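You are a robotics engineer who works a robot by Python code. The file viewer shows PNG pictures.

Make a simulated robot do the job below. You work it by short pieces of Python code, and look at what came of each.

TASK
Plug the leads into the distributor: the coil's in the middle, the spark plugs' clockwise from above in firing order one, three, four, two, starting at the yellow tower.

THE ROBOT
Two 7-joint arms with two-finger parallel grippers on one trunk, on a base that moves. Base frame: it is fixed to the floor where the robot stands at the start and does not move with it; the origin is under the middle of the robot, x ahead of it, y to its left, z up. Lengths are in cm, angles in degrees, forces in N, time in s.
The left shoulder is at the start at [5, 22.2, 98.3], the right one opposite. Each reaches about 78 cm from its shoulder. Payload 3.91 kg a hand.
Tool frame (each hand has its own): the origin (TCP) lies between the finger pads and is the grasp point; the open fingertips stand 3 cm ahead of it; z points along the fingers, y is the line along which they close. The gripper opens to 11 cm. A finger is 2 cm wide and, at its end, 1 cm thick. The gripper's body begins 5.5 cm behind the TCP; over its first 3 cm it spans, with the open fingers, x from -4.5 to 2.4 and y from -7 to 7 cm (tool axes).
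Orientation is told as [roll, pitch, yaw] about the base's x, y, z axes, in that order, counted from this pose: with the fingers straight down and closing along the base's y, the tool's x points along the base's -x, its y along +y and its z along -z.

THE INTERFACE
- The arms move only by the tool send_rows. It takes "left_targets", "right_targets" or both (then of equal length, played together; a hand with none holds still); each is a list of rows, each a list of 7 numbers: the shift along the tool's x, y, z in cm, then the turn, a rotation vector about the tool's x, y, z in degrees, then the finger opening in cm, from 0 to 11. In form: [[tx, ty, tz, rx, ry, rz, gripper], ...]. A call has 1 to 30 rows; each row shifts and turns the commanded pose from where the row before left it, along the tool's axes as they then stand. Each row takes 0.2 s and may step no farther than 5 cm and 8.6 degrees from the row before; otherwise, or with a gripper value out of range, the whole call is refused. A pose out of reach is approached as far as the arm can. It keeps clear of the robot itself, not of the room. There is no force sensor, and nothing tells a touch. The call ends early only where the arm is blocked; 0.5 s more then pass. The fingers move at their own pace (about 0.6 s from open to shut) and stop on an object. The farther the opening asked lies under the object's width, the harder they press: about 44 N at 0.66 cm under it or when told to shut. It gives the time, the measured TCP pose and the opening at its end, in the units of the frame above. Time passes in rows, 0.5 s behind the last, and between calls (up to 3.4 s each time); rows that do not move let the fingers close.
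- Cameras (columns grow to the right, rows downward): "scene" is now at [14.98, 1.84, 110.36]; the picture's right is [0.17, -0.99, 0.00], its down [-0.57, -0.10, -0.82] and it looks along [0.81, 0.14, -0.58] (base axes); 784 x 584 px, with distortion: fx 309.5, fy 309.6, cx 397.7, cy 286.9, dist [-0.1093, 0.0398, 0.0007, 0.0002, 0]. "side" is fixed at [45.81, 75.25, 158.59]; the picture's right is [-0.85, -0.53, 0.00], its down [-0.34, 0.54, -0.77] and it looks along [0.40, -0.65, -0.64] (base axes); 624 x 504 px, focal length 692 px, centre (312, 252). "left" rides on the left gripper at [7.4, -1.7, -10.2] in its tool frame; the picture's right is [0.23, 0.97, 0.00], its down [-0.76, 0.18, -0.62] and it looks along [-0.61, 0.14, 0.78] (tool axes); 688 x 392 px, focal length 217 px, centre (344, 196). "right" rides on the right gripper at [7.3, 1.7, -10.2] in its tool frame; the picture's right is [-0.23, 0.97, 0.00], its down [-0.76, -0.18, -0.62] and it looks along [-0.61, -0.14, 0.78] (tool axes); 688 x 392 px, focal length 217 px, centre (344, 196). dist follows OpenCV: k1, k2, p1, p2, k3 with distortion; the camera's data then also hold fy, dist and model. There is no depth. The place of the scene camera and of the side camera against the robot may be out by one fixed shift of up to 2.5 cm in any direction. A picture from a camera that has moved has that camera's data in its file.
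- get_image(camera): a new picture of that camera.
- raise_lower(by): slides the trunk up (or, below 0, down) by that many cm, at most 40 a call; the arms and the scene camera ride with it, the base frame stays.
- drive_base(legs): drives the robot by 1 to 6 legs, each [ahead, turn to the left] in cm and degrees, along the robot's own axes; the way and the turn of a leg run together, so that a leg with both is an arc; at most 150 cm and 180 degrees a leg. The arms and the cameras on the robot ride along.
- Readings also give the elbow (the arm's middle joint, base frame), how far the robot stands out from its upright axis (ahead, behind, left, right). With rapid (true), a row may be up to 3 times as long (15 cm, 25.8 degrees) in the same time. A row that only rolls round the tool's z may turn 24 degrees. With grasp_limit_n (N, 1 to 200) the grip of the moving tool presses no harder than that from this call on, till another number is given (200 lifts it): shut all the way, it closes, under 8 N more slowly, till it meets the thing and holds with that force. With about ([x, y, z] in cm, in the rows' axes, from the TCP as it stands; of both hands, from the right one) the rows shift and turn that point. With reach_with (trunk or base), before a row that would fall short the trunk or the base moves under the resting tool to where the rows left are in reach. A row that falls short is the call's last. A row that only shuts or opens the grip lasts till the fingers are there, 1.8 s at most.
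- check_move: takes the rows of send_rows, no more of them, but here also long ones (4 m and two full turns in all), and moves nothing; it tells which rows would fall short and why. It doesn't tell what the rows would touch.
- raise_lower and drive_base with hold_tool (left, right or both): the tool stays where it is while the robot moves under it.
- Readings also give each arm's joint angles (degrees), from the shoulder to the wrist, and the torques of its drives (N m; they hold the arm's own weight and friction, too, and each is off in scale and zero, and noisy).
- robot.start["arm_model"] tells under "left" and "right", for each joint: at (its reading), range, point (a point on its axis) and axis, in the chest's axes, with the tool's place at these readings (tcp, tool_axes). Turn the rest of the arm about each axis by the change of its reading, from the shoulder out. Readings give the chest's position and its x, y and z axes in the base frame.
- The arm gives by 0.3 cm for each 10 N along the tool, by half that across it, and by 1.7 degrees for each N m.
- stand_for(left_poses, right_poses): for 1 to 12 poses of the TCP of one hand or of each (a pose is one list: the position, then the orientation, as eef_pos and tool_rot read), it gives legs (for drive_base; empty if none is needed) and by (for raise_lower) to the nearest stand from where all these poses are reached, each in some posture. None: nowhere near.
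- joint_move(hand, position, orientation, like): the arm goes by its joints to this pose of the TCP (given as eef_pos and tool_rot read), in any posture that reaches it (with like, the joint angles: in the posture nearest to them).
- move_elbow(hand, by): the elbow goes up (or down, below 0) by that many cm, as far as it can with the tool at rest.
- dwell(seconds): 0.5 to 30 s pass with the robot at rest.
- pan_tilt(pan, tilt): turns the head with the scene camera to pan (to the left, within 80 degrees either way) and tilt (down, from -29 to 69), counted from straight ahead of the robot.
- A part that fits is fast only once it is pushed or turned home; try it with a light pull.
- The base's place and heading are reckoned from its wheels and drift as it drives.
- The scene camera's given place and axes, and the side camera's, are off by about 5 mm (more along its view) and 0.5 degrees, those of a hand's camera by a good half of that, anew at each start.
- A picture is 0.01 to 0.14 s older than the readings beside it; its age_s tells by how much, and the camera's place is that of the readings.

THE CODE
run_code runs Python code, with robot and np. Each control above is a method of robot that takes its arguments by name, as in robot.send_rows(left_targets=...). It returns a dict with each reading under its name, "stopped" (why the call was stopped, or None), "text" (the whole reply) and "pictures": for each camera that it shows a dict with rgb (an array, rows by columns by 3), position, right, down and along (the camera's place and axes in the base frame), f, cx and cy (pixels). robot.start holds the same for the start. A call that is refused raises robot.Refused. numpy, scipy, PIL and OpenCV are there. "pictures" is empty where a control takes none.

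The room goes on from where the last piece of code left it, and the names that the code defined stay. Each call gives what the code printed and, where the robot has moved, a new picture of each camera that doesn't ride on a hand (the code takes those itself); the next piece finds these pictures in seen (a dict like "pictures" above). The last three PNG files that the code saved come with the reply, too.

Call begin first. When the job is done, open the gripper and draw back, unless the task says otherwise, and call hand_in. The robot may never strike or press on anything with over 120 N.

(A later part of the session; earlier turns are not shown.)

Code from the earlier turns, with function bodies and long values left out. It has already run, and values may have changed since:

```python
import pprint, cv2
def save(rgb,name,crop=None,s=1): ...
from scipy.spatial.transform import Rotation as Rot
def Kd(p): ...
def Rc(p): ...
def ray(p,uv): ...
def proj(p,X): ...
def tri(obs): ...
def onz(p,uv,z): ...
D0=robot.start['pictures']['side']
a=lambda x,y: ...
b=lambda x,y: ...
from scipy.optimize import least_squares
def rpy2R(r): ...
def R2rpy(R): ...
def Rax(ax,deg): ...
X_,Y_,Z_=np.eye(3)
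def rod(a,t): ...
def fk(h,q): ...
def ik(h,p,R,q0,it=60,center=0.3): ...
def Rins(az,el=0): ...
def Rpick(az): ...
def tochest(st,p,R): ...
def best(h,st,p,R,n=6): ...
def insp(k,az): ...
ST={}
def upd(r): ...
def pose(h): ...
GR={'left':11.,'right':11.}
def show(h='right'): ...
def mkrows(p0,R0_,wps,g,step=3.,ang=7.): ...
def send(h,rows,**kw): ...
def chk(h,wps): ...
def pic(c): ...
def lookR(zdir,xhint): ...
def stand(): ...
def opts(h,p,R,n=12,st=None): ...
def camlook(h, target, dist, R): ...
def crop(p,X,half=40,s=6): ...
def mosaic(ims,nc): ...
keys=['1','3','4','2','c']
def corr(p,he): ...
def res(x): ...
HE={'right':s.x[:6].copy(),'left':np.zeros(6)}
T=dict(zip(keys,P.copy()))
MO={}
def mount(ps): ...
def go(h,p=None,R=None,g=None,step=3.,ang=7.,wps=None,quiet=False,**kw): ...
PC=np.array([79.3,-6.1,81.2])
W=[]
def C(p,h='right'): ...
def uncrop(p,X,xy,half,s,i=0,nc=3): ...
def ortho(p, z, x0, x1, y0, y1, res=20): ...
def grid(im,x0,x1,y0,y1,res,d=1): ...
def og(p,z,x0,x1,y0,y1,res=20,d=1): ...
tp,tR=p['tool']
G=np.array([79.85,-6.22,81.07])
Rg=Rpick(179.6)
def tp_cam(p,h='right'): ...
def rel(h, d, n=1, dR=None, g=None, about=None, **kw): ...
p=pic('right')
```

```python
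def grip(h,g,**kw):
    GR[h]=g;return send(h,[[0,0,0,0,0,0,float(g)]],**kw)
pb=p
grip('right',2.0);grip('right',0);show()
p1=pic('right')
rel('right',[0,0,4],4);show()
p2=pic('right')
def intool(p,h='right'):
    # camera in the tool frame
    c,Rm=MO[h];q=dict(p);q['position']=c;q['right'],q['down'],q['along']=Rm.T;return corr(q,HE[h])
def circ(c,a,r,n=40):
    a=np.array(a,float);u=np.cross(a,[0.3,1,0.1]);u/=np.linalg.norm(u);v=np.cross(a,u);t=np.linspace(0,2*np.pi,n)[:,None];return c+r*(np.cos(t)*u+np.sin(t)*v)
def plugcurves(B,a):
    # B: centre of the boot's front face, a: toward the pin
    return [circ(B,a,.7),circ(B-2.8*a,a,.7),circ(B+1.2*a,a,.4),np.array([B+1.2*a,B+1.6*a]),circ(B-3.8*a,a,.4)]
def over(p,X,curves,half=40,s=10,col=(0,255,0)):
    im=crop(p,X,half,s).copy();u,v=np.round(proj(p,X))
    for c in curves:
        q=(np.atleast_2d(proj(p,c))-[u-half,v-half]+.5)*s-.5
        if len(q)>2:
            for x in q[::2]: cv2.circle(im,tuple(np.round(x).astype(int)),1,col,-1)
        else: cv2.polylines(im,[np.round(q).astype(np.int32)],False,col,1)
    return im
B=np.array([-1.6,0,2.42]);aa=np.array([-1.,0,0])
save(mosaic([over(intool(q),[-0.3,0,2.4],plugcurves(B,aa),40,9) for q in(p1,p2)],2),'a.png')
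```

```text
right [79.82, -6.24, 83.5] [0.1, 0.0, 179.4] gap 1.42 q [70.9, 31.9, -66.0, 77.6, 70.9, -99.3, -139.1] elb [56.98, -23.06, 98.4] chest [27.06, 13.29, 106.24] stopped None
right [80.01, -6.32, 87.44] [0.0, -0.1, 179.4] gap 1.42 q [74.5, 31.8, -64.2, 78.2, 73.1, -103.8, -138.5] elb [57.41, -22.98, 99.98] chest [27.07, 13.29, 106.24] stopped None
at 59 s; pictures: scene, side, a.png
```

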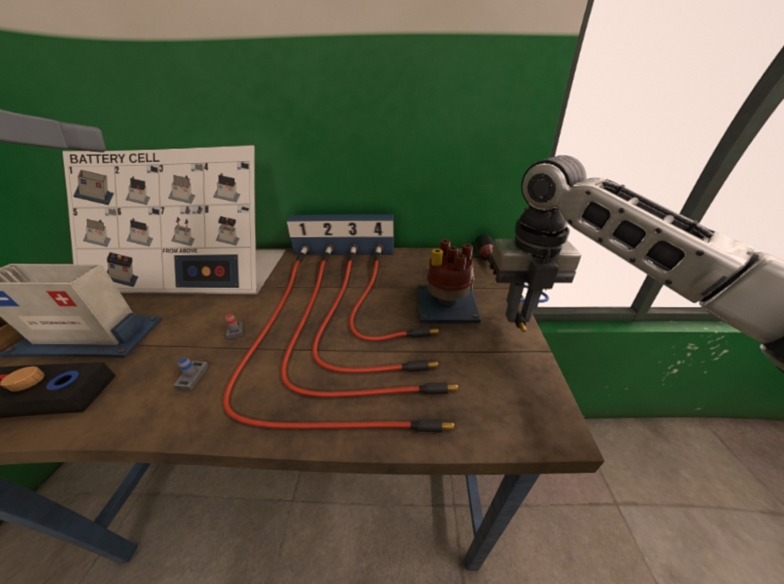

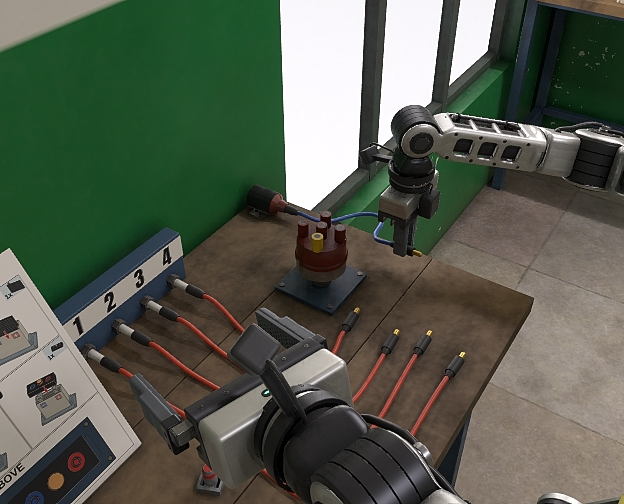

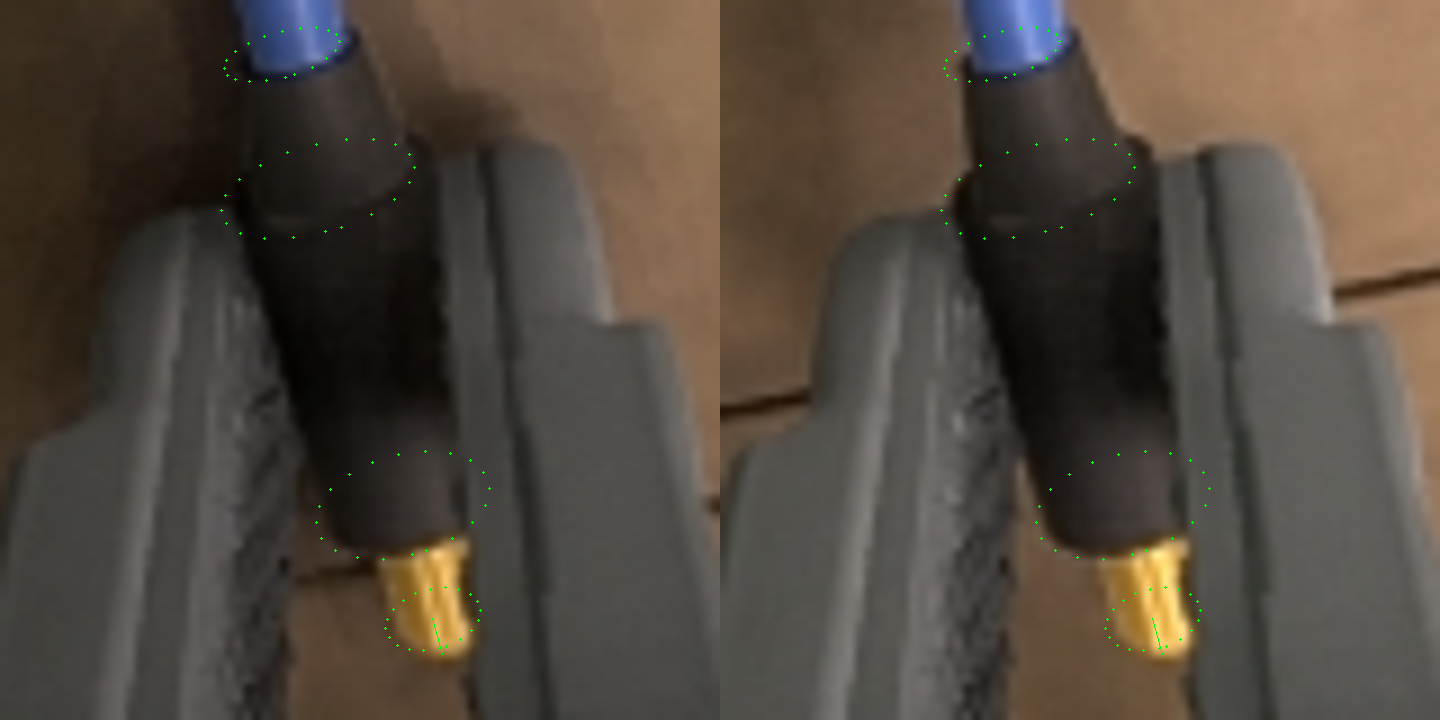

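```python
sidepx={'1':b(349,263),'2':b(440,229),'4':b(382,174),'3':b(293,208),'c':b(367,218)}
def fitside():
    def rs(x):
        q=corr(D0,x);r=[(proj(q,T[k])-sidepx[k])/0.3 for k in keys]+[(proj(q,[76.72,-6.19,81.08])-b(757,411))/0.5,(proj(q,[82.15,-6.23,81.1])-b(640,371))/0.5]
        return np.r_[np.ravel(r),x[:3]/1.5,x[3:]/0.5]
    s=least_squares(rs,np.zeros(6));print(s.x,s.fun[:14]*.3);return s.x
HE['side']=fitside();DS=corr(D0,HE['side'])
save(og(DS,80.7,58,114,-20,44,20,4),'a.png')
```

```text
[-0.59  1.6   2.49  0.14 -0.07 -0.21] [ 0.07  0.05  0.28 -0.03  0.    0.16 -0.22 -0.09 -0.14  0.05  0.13  0.41 -0.11 -0.65]
at 59 s; pictures: a.png
```

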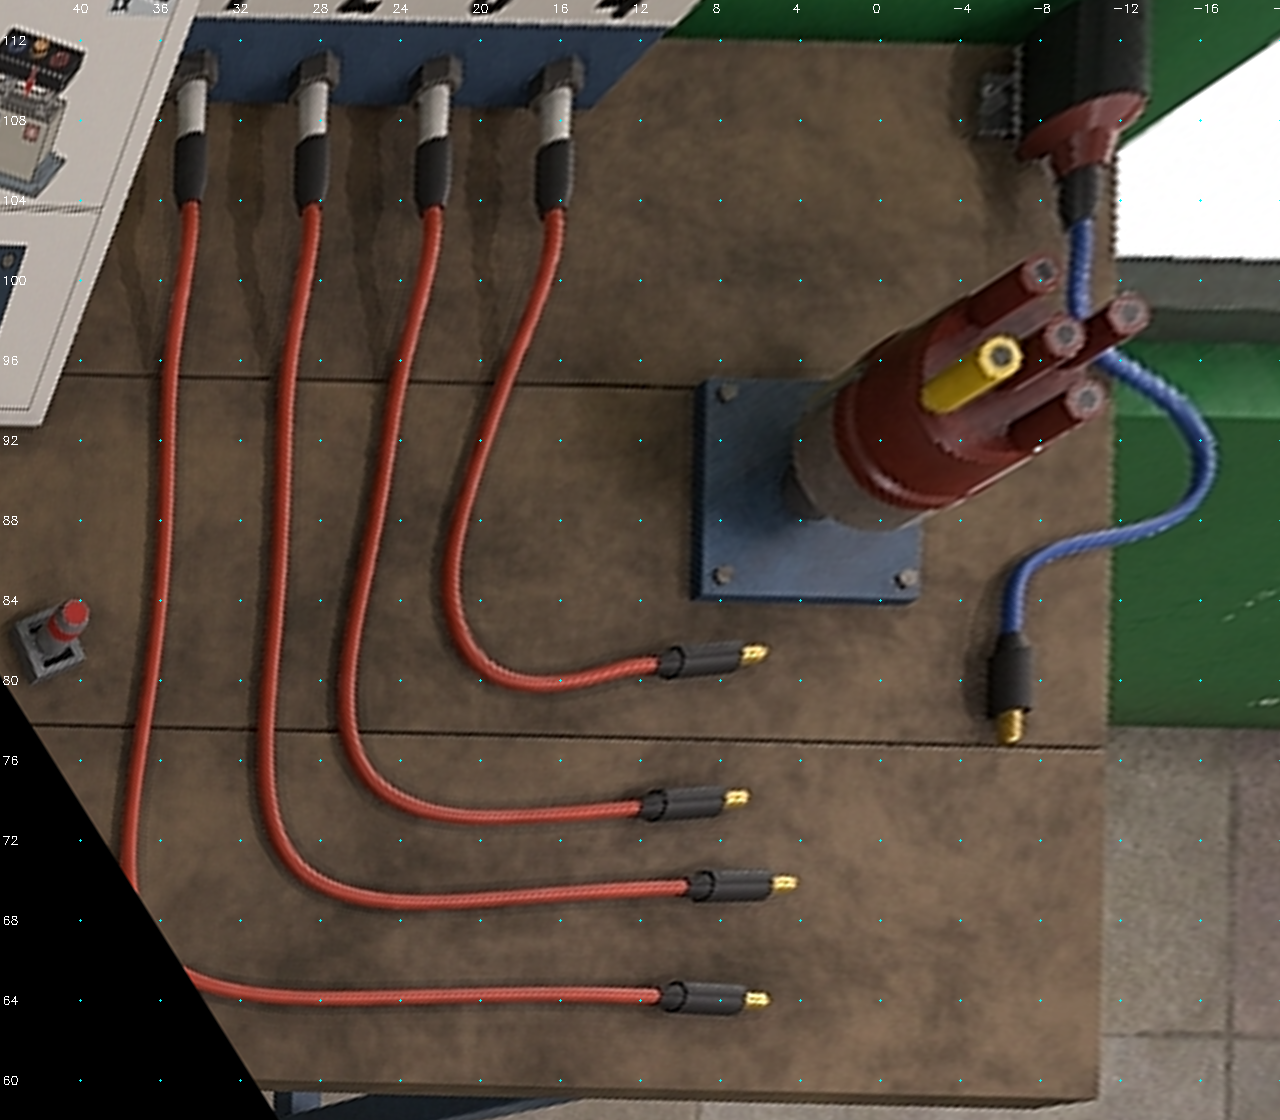

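```python
Bt=np.array([-1.6,0.05,2.42])
def atB(Bw,R): return (np.array(Bw,float)-R@Bt,R)
wps=[atB([80.5,-6.3,91],Rins(0,60)),atB([84,-5,95.5],Rins(8,30)),atB([87,-0.5,96],Rins(15,10)),atB(T['c']+[0,0,3.1],Rins(20,0))]
r=chk('right',wps)
if 'short' not in r['text']:
    go('right',wps=wps[:2],step=2,ang=6)
```

```text
every row is in reach
right [82.47, -5.15, 98.29] [-0.5, 60.3, -172.4] gap 1.42 q [67.5, 49.9, -60.3, 116.4, 34.2, -69.2, -124.9] elb [51.19, -30.8, 99.48] chest [27.07, 13.29, 106.24] stopped None
at 62 s; pictures: scene, side
```

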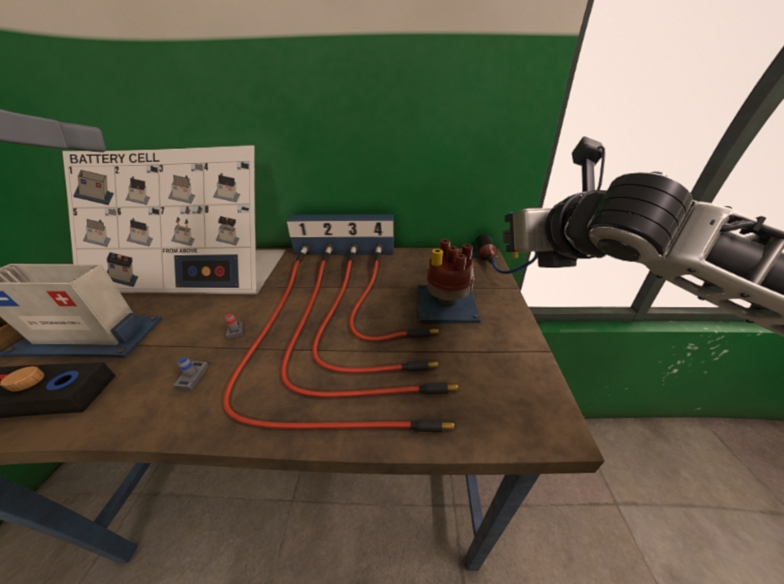

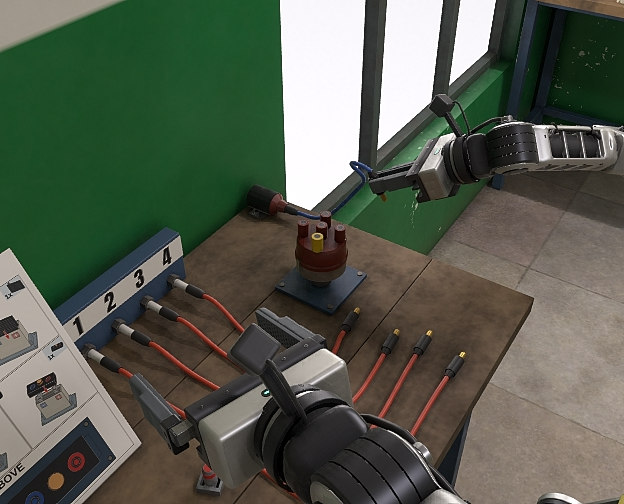

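```python
go('right',wps=wps[2:],step=1.5,ang=6)
p=pic('right');q=C(p)
def towers(): return [circ(T[k],Z_,.42) for k in keys]
def pw(p,h='right'):
    tp,tR=tp_cam(p,h);return tp+tR@Bt,tR@aa
Bw,aw=pw(p);print(Bw,aw)
save(over(q,T['c']+[0,0,2],towers()+plugcurves(Bw,aw),60,8),'a.png')
ps=pic('side');pc=pic('scene')
save(mosaic([over(corr(ps,HE['side']),T['c']+[0,0,2],towers()+plugcurves(Bw,aw),45,8),over(pc,T['c']+[0,0,2],[],45,8)],2),'b.png');save(p['rgb'],'c.png',None,2)
```

```text
right [87.43, 2.91, 96.64] [5.4, 89.8, -154.5] gap 1.42 q [51.3, 37.6, -58.3, 104.3, -11.1, -36.6, -110.5] elb [51.62, -25.87, 91.71] chest [27.08, 13.29, 106.24] stopped None
[89.64  3.66 95.05] [-0. -0. -1.]
at 66 s; pictures: scene, side, a.png, b.png, c.png
```

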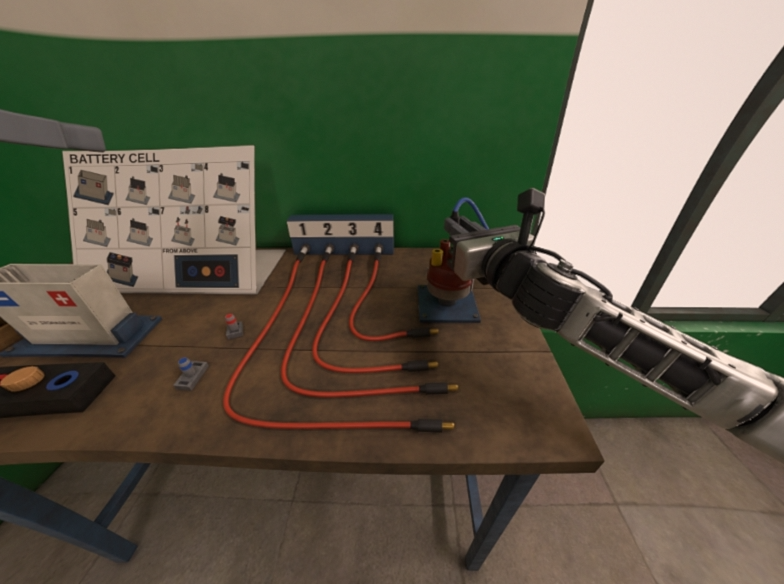

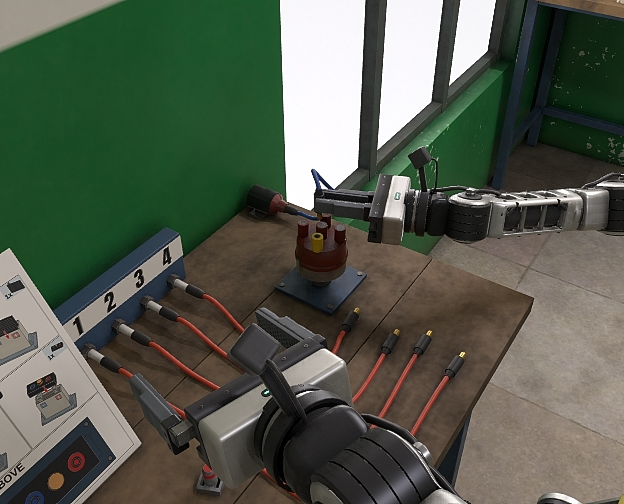

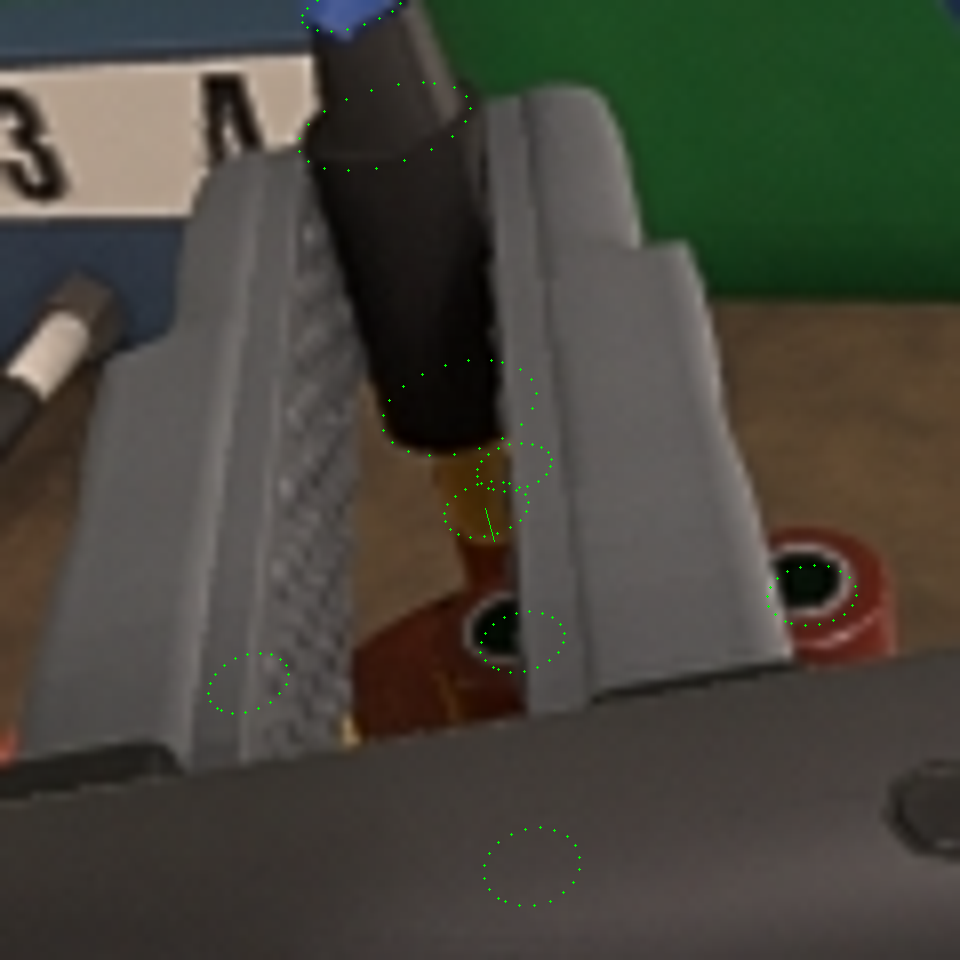

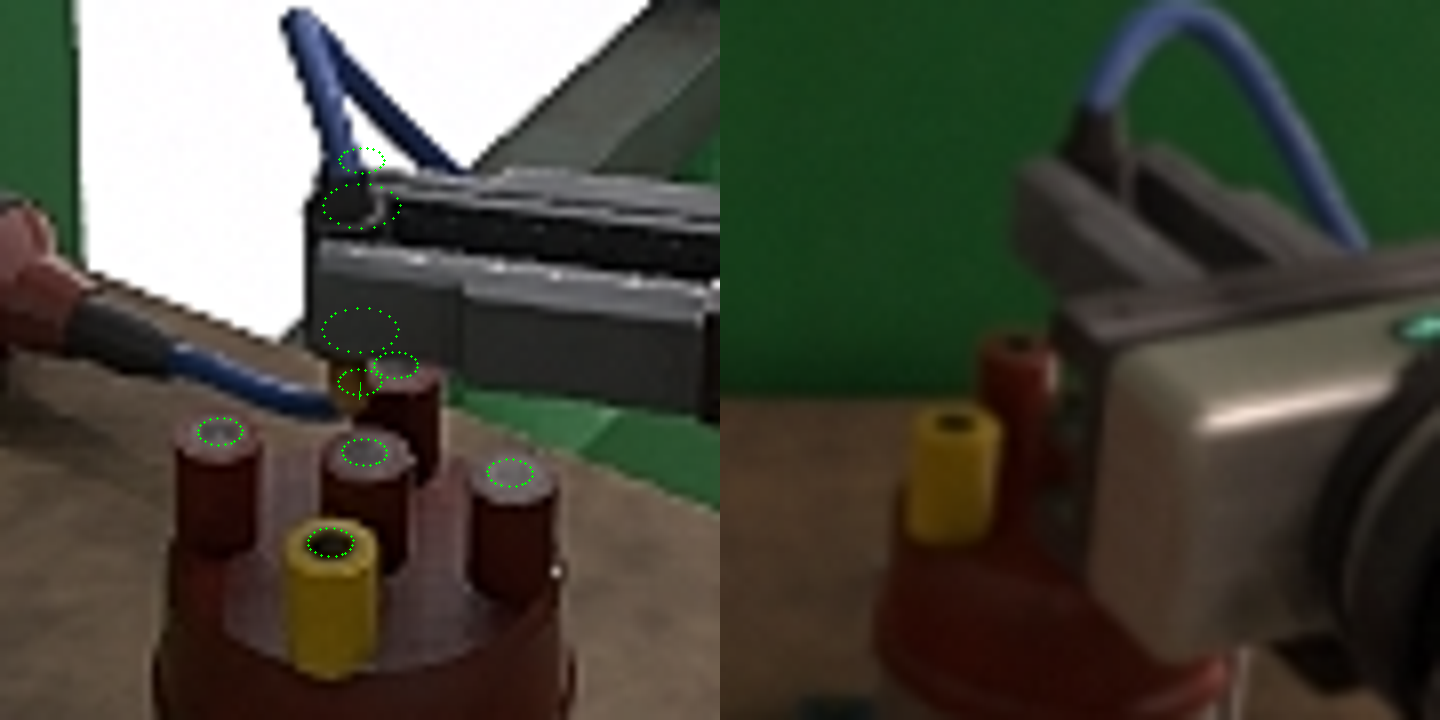

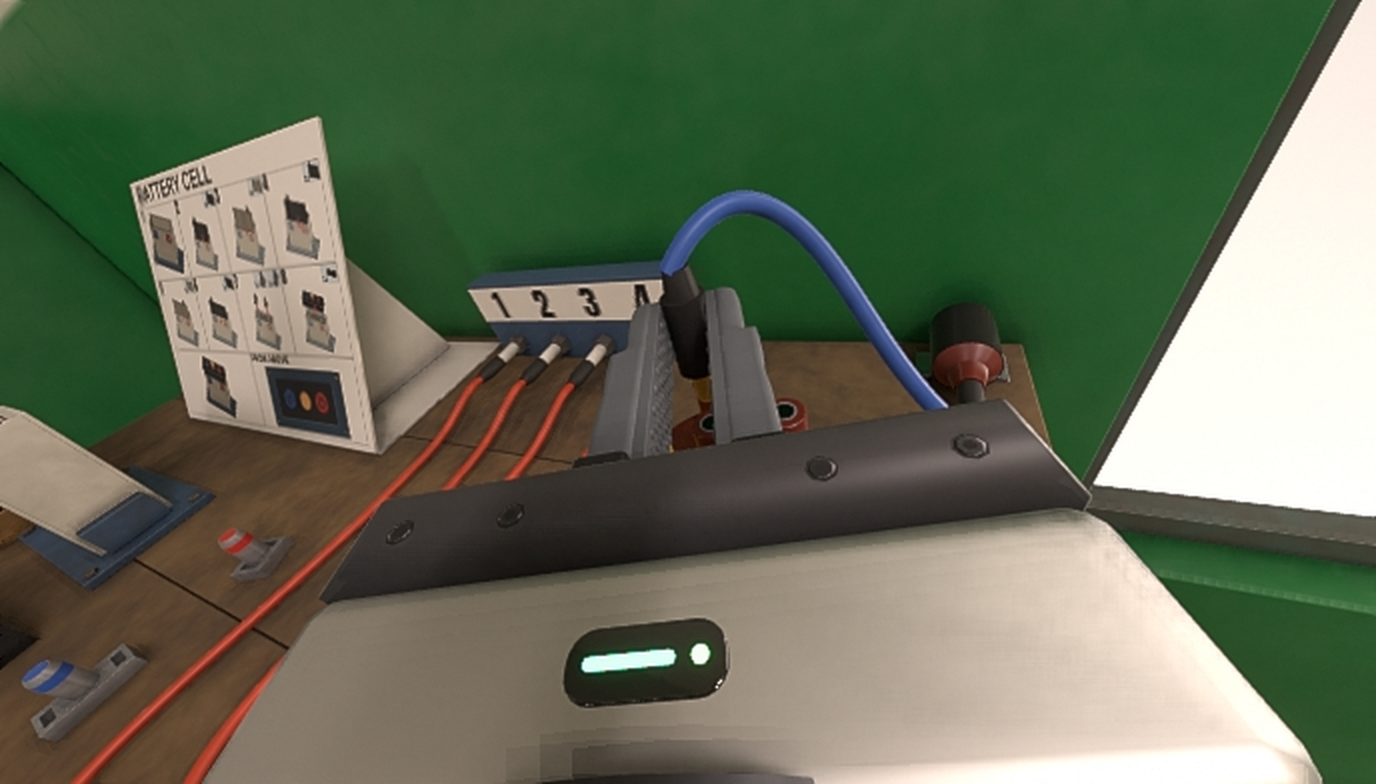

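```python
def jac(p,X):
    return np.array([(proj(p,X+0.1*e)-proj(p,X-0.1*e))/0.2 for e in np.eye(3)]).T
def solve_off(q,tw,duv_hole,qs,pin,duv_side):
    # real hand = read hand + d
    A=np.r_[-jac(q,tw)/0.4,jac(qs,pin)/0.4,np.eye(3)/0.5];y=np.r_[np.array(duv_hole)/0.4,np.array(duv_side)/0.4,0,0,0]
    d=np.linalg.lstsq(A,y,rcond=None)[0];print('offset',d,'res',(A@d-y)[:4]*.4);return d
d=solve_off(q,T['c'],(-0.7,-1.6),corr(ps,HE['side']),Bw+1.2*aw,(-10/8,9/8))
mv=T['c']+[0,0,2.0]-(Bw+d);print(mv)
rel('right',mv,3);show()
def look(k,d=np.zeros(3),h='right',extra=True):
    global p,q,ps,Bw,aw
    p=pic(h);q=C(p,h);Bw,aw=pw(p,h);print('B-T read',Bw-T[k],'with offset',Bw+d-T[k],'axis',aw,'tq',ST[h+'_joint torques'])
    ps=pic('side')
    save(np.hstack([over(q,T[k]+[0,0,1.8],[c-d for c in towers()]+plugcurves(Bw,aw),45,9),over(corr(ps,HE['side']),T[k]+[0,0,1.5],towers()+plugcurves(Bw+d,aw),27,15)]),'a.png')
look('c',d)
```

```text
offset [ 0.14  0.04 -0.3 ] res [-0.04  0.22  0.26  0.32]
[-0.24 -0.1  -0.54]
right [87.17, 2.97, 96.2] [-0.3, 89.8, -160.4] gap 1.42 q [50.3, 37.7, -58.0, 104.5, -12.2, -36.4, -110.0] elb [51.52, -25.68, 91.34] chest [27.07, 13.29, 106.24] stopped None
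B-T read [-0.12 -0.19  2.37] with offset [ 0.03 -0.15  2.07] axis [-0. -0. -1.] tq [9.11, 2.34, 4.86, 2.32, -0.69, 0.96, -0.09]
at 71 s; pictures: scene, side, a.png
```

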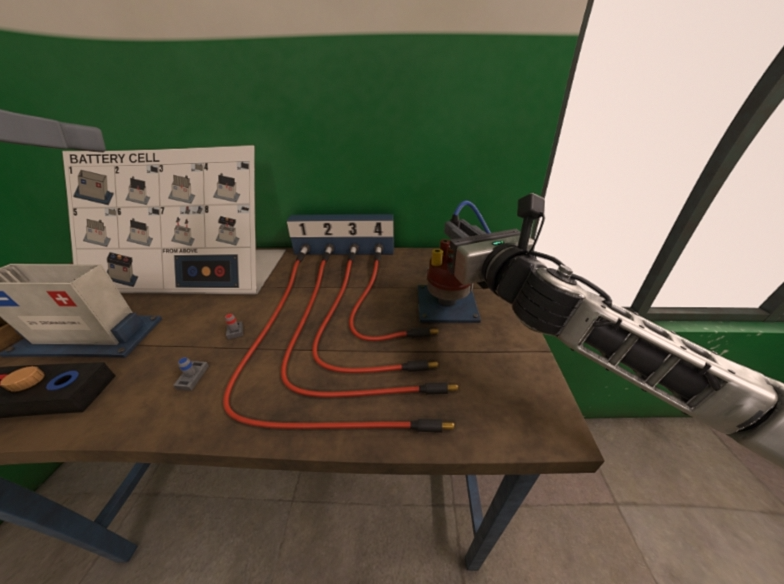

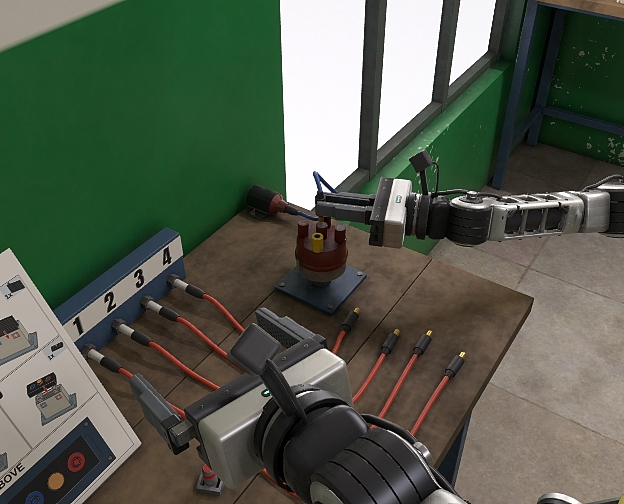

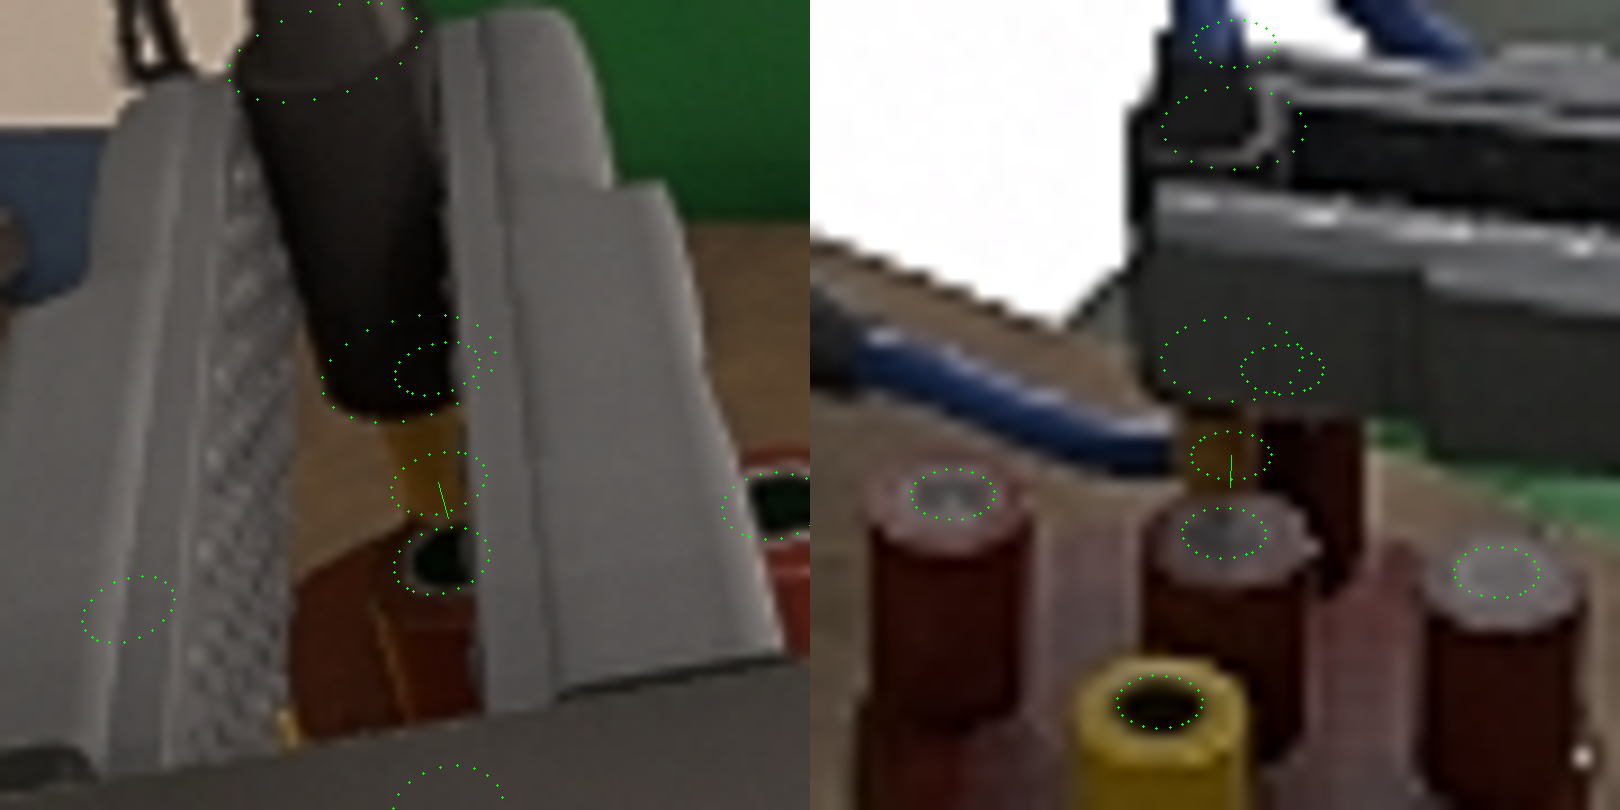

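```python
def tq(h='right'): return np.array(ST[h+'_joint torques'])
def force(t0,h='right'):
    # force on the tool at the plug from torque change, base axes
    q_=ST[h+'_joint angles'];pp,RR,P,A=fk(h,q_);pt=pp+RR@np.array([-1,0,2.4])
    J=np.cross(A,pt-P)/100.
    F=np.linalg.lstsq(J,-(tq(h)-t0),rcond=None)[0]
    return Rax(Z_,stand()[2])@F
zt=pose('right')[1][:,2]
rel('right',-0.08*zt+[0,0,-0.3],2);t0=tq();z0=pose('right')[0];print(z0,t0)
for i in range(2):
    rel('right',[0,0,-0.4],2);print(pose('right')[0]-z0,'F',force(t0))
look('c',d)
```

```text
[87.17  2.76 95.8 ] [ 9.36  2.1   4.54  2.46 -0.73  0.73 -0.06]
[ 0.   -0.01 -0.39] F [ 0.01 -0.09  0.01]
[-0.08  0.02 -0.62] F [-0.16  0.19  2.13]
B-T read [-0.19 -0.2   1.4 ] with offset [-0.04 -0.15  1.1 ] axis [ 0.  0. -1.] tq [7.81, 2.19, 4.16, 1.82, -0.41, 0.5, -0.05]
at 78 s; pictures: scene, side, a.png
```

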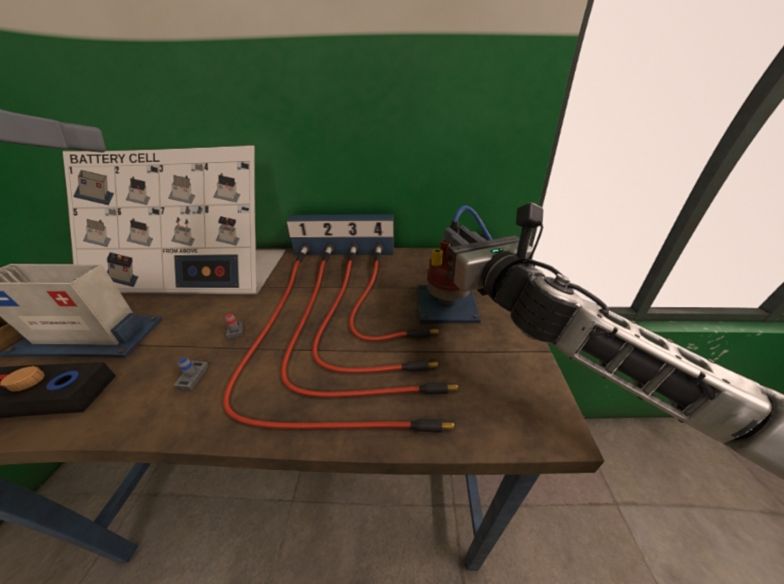

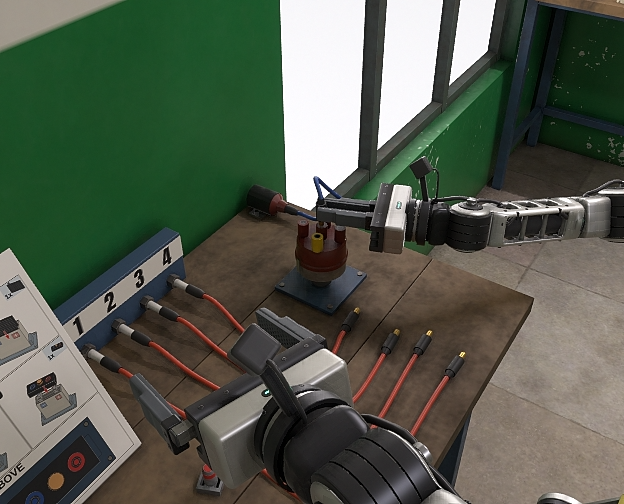

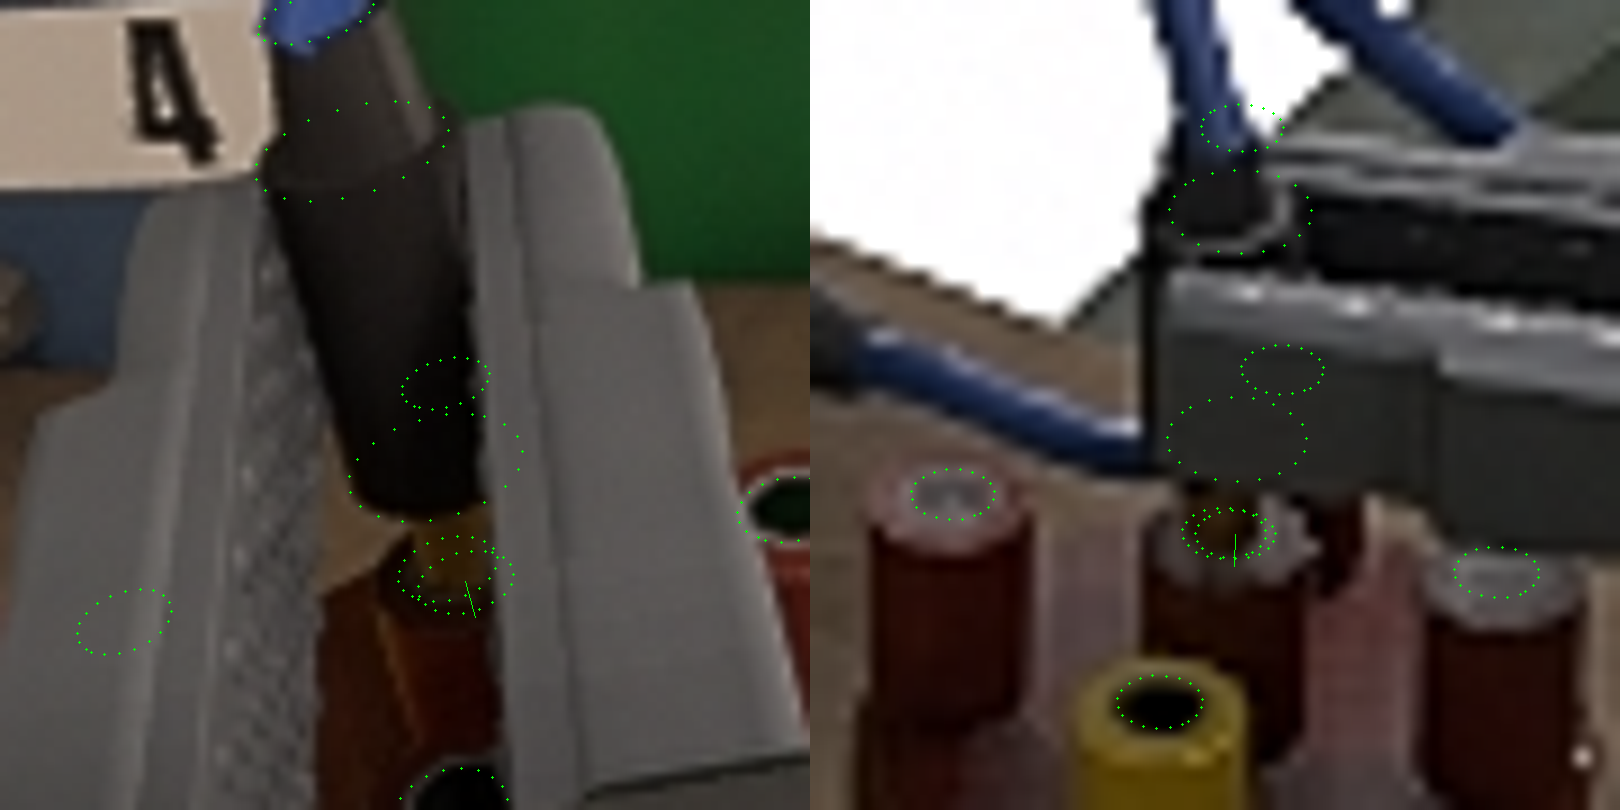

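```python
def push(n,dz=0.25,fmax=20,h='right'):
    for i in range(n):
        rel(h,[0,0,-dz],1);F=force(t0,h);print(i,pose(h)[0]-z0,'F',F,ST[h+'_finger_gap'])
        if np.linalg.norm(F)>fmax or ST['stopped']:break
push(6)
look('c',d)
```

```text
0 [-0.11 -0.03 -1.02] F [-0.34 -0.02  2.75] 1.42
1 [-0.11  0.05 -1.08] F [-1.45 -0.83  3.94] 1.42
2 [-0.13  0.06 -1.25] F [0.52 0.37 5.38] 1.42
3 [-0.13 -0.02 -1.25] F [2.86 1.8  6.04] 1.42
4 [-0.22  0.   -1.44] F [-1.03 -0.24  8.83] 1.42
5 [-0.16 -0.07 -1.65] F [2.19 1.47 6.9 ] 1.42
B-T read [-0.25 -0.13  0.36] with offset [-0.11 -0.08  0.07] axis [ 0.02 -0.   -1.  ] tq [5.43, 3.37, 1.39, 0.76, 0.36, -0.13, -0.15]
at 81 s; pictures: scene, side, a.png
```

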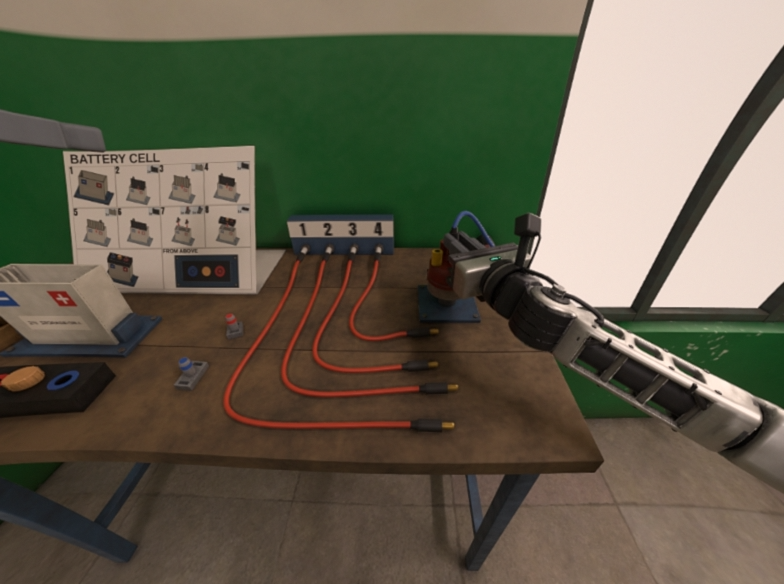

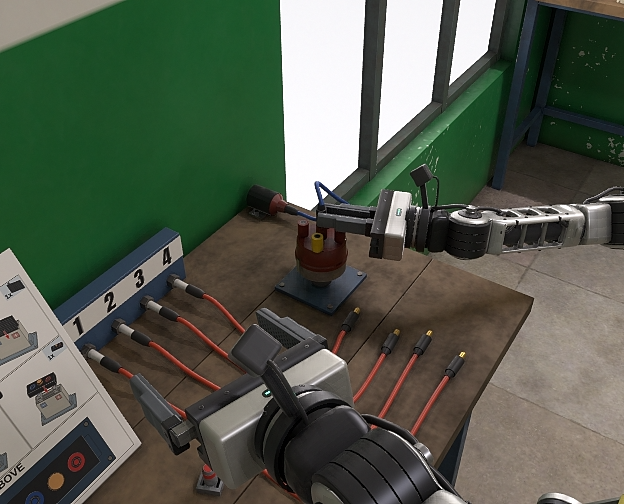

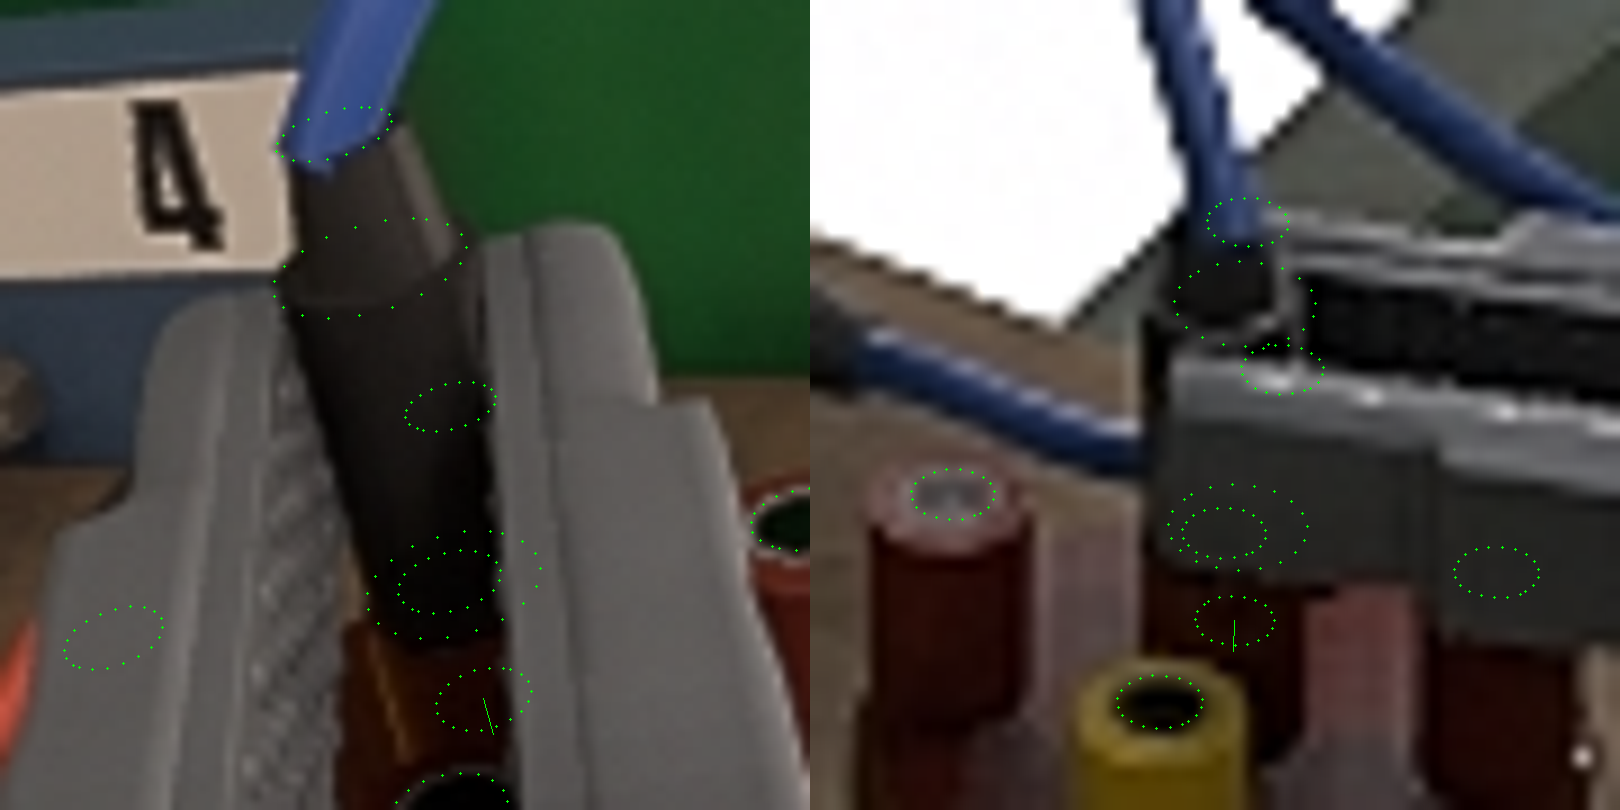

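```python
push(5,0.25,15)
look('c',d)
for i in range(10):
    rel('right',[0,0,0.25],1);F=force(t0);print('up',i,pose('right')[0]-z0,F)
    if F[2]<-2.5:break
p=pic('right');print(pw(p)[0]+d-T['c']);save(crop(C(p),T['c']+[0,0,1.8],45,9),'b.png')
```

```text
0 [-0.17 -0.07 -1.7 ] F [ 0.05 -0.16  8.67] 1.42
1 [-0.14  0.05 -1.74] F [-0.65  0.72 10.63] 1.42
2 [-0.15  0.04 -1.75] F [-0.91  0.5  12.99] 1.42
3 [-0.17  0.04 -1.77] F [ 0.2   1.13 15.83] 1.42
B-T read [-0.33 -0.1   0.31] with offset [-0.18 -0.06  0.01] axis [ 0.03  0.01 -1.  ] tq [0.18, 3.93, -1.54, -2.18, 1.3, -0.81, -0.12]
up 0 [-0.17  0.04 -1.77] [ 2.66  2.63 13.73]
up 1 [-0.15  0.04 -1.75] [ 2.71  2.86 10.42]
up 2 [-0.15  0.04 -1.74] [1.36 1.73 8.44]
up 3 [-0.13  0.05 -1.72] [1.88 2.11 6.22]
up 4 [-0.12  0.05 -1.7 ] [1.12 1.73 4.25]
up 5 [-0.12  0.05 -1.83] [1.83 1.59 1.71]
up 6 [-0.11  0.06 -1.81] [ 2.48  2.18 -1.53]
up 7 [-0.08  0.07 -1.78] [ 3.64  2.97 -7.57]
[-0.12  0.04 -0.02]
at 86 s; pictures: scene, side, a.png, b.png
```

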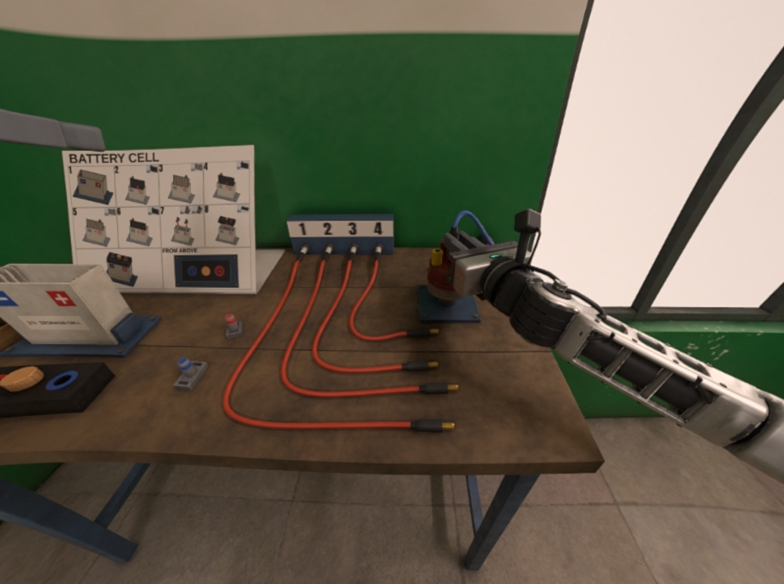

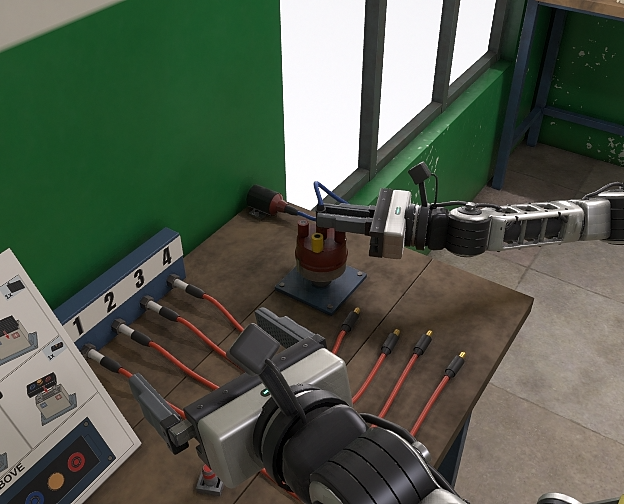

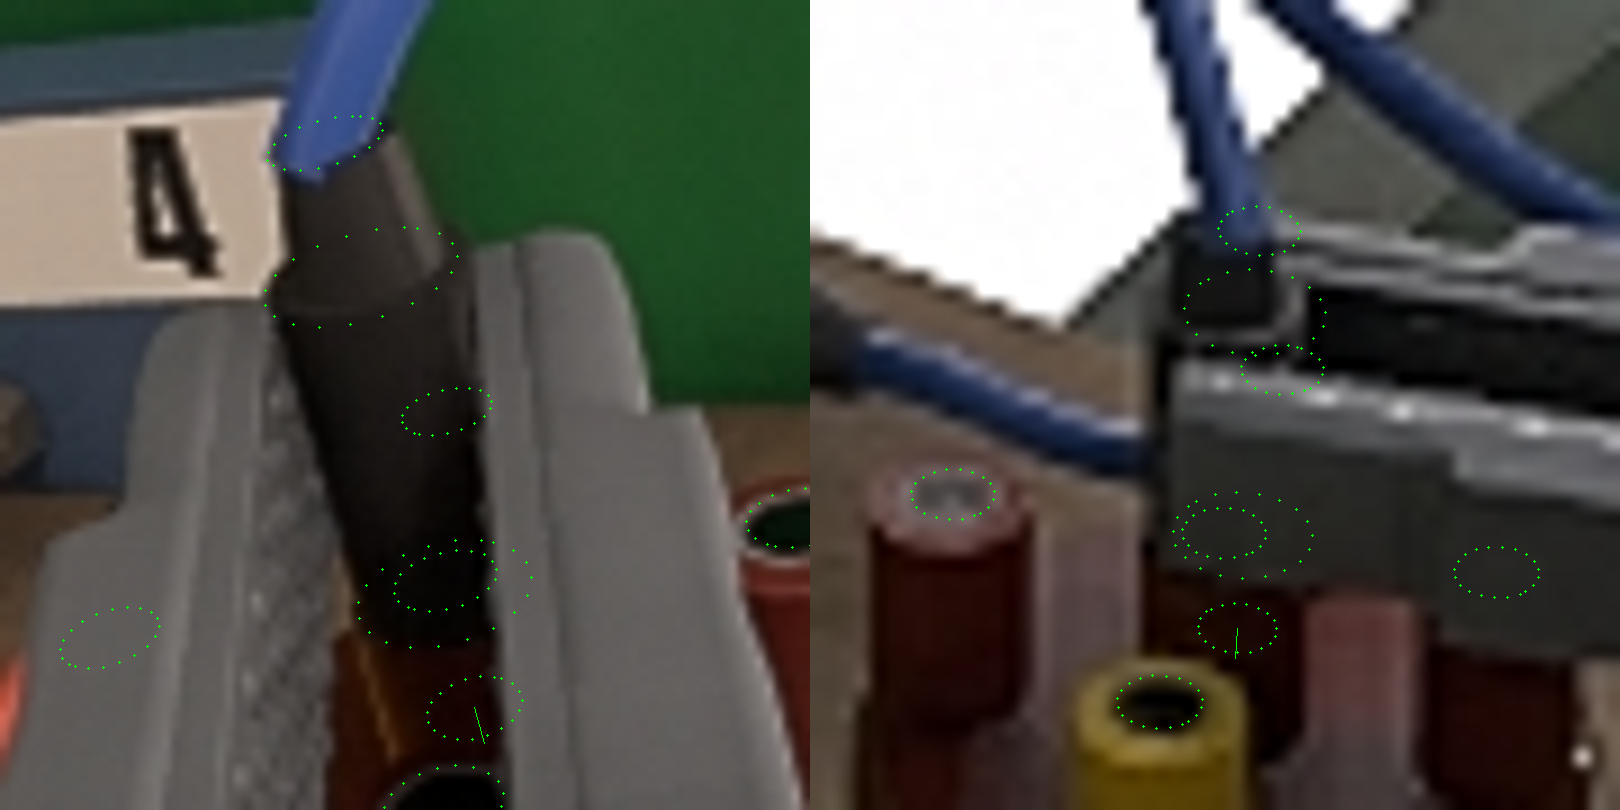

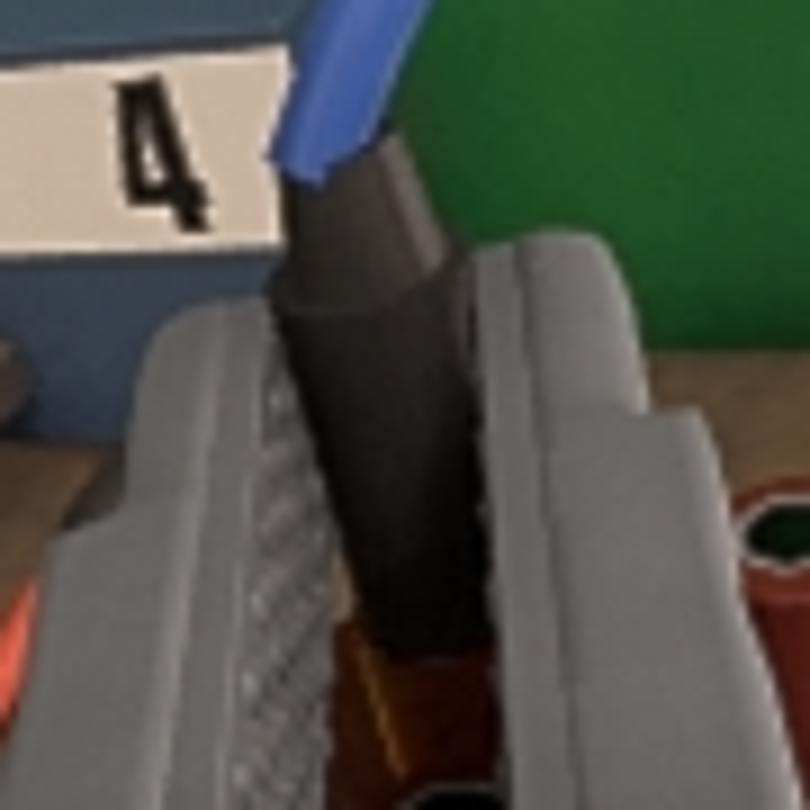

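```python
def release(h='right',g=2.3,back=9):
    rel(h,[0,0,-1.0],3);print('press',force(t0,h))
    rel(h,[0,0,0.6],2);print('eased',force(t0,h))
    grip(h,g);zt=pose(h)[1][:,2]
    rel(h,-2*zt,3);rel(h,-(back-2)*zt+[0,0,2],4);show(h)
release()
p=pic('right');save(p['rgb'],'a.png',(200,20,560,260),4)
ps=pic('side');save(ps['rgb'],'b.png',(240,150,420,300),6)
pc=pic('scene');save(pc['rgb'],'c.png',(380,180,560,330),6)
```

```text
press [-1.24 -0.04  3.06]
eased [ 1.65  2.33 -1.76]
right [78.64, -0.27, 96.04] [34.9, 89.7, -125.1] gap 2.3 q [40.4, 50.9, -55.0, 124.9, -15.7, -42.7, -106.1] elb [45.71, -31.01, 91.58] chest [27.14, 13.31, 106.37] stopped None
at 91 s; pictures: scene, side, a.png, b.png, c.png
```

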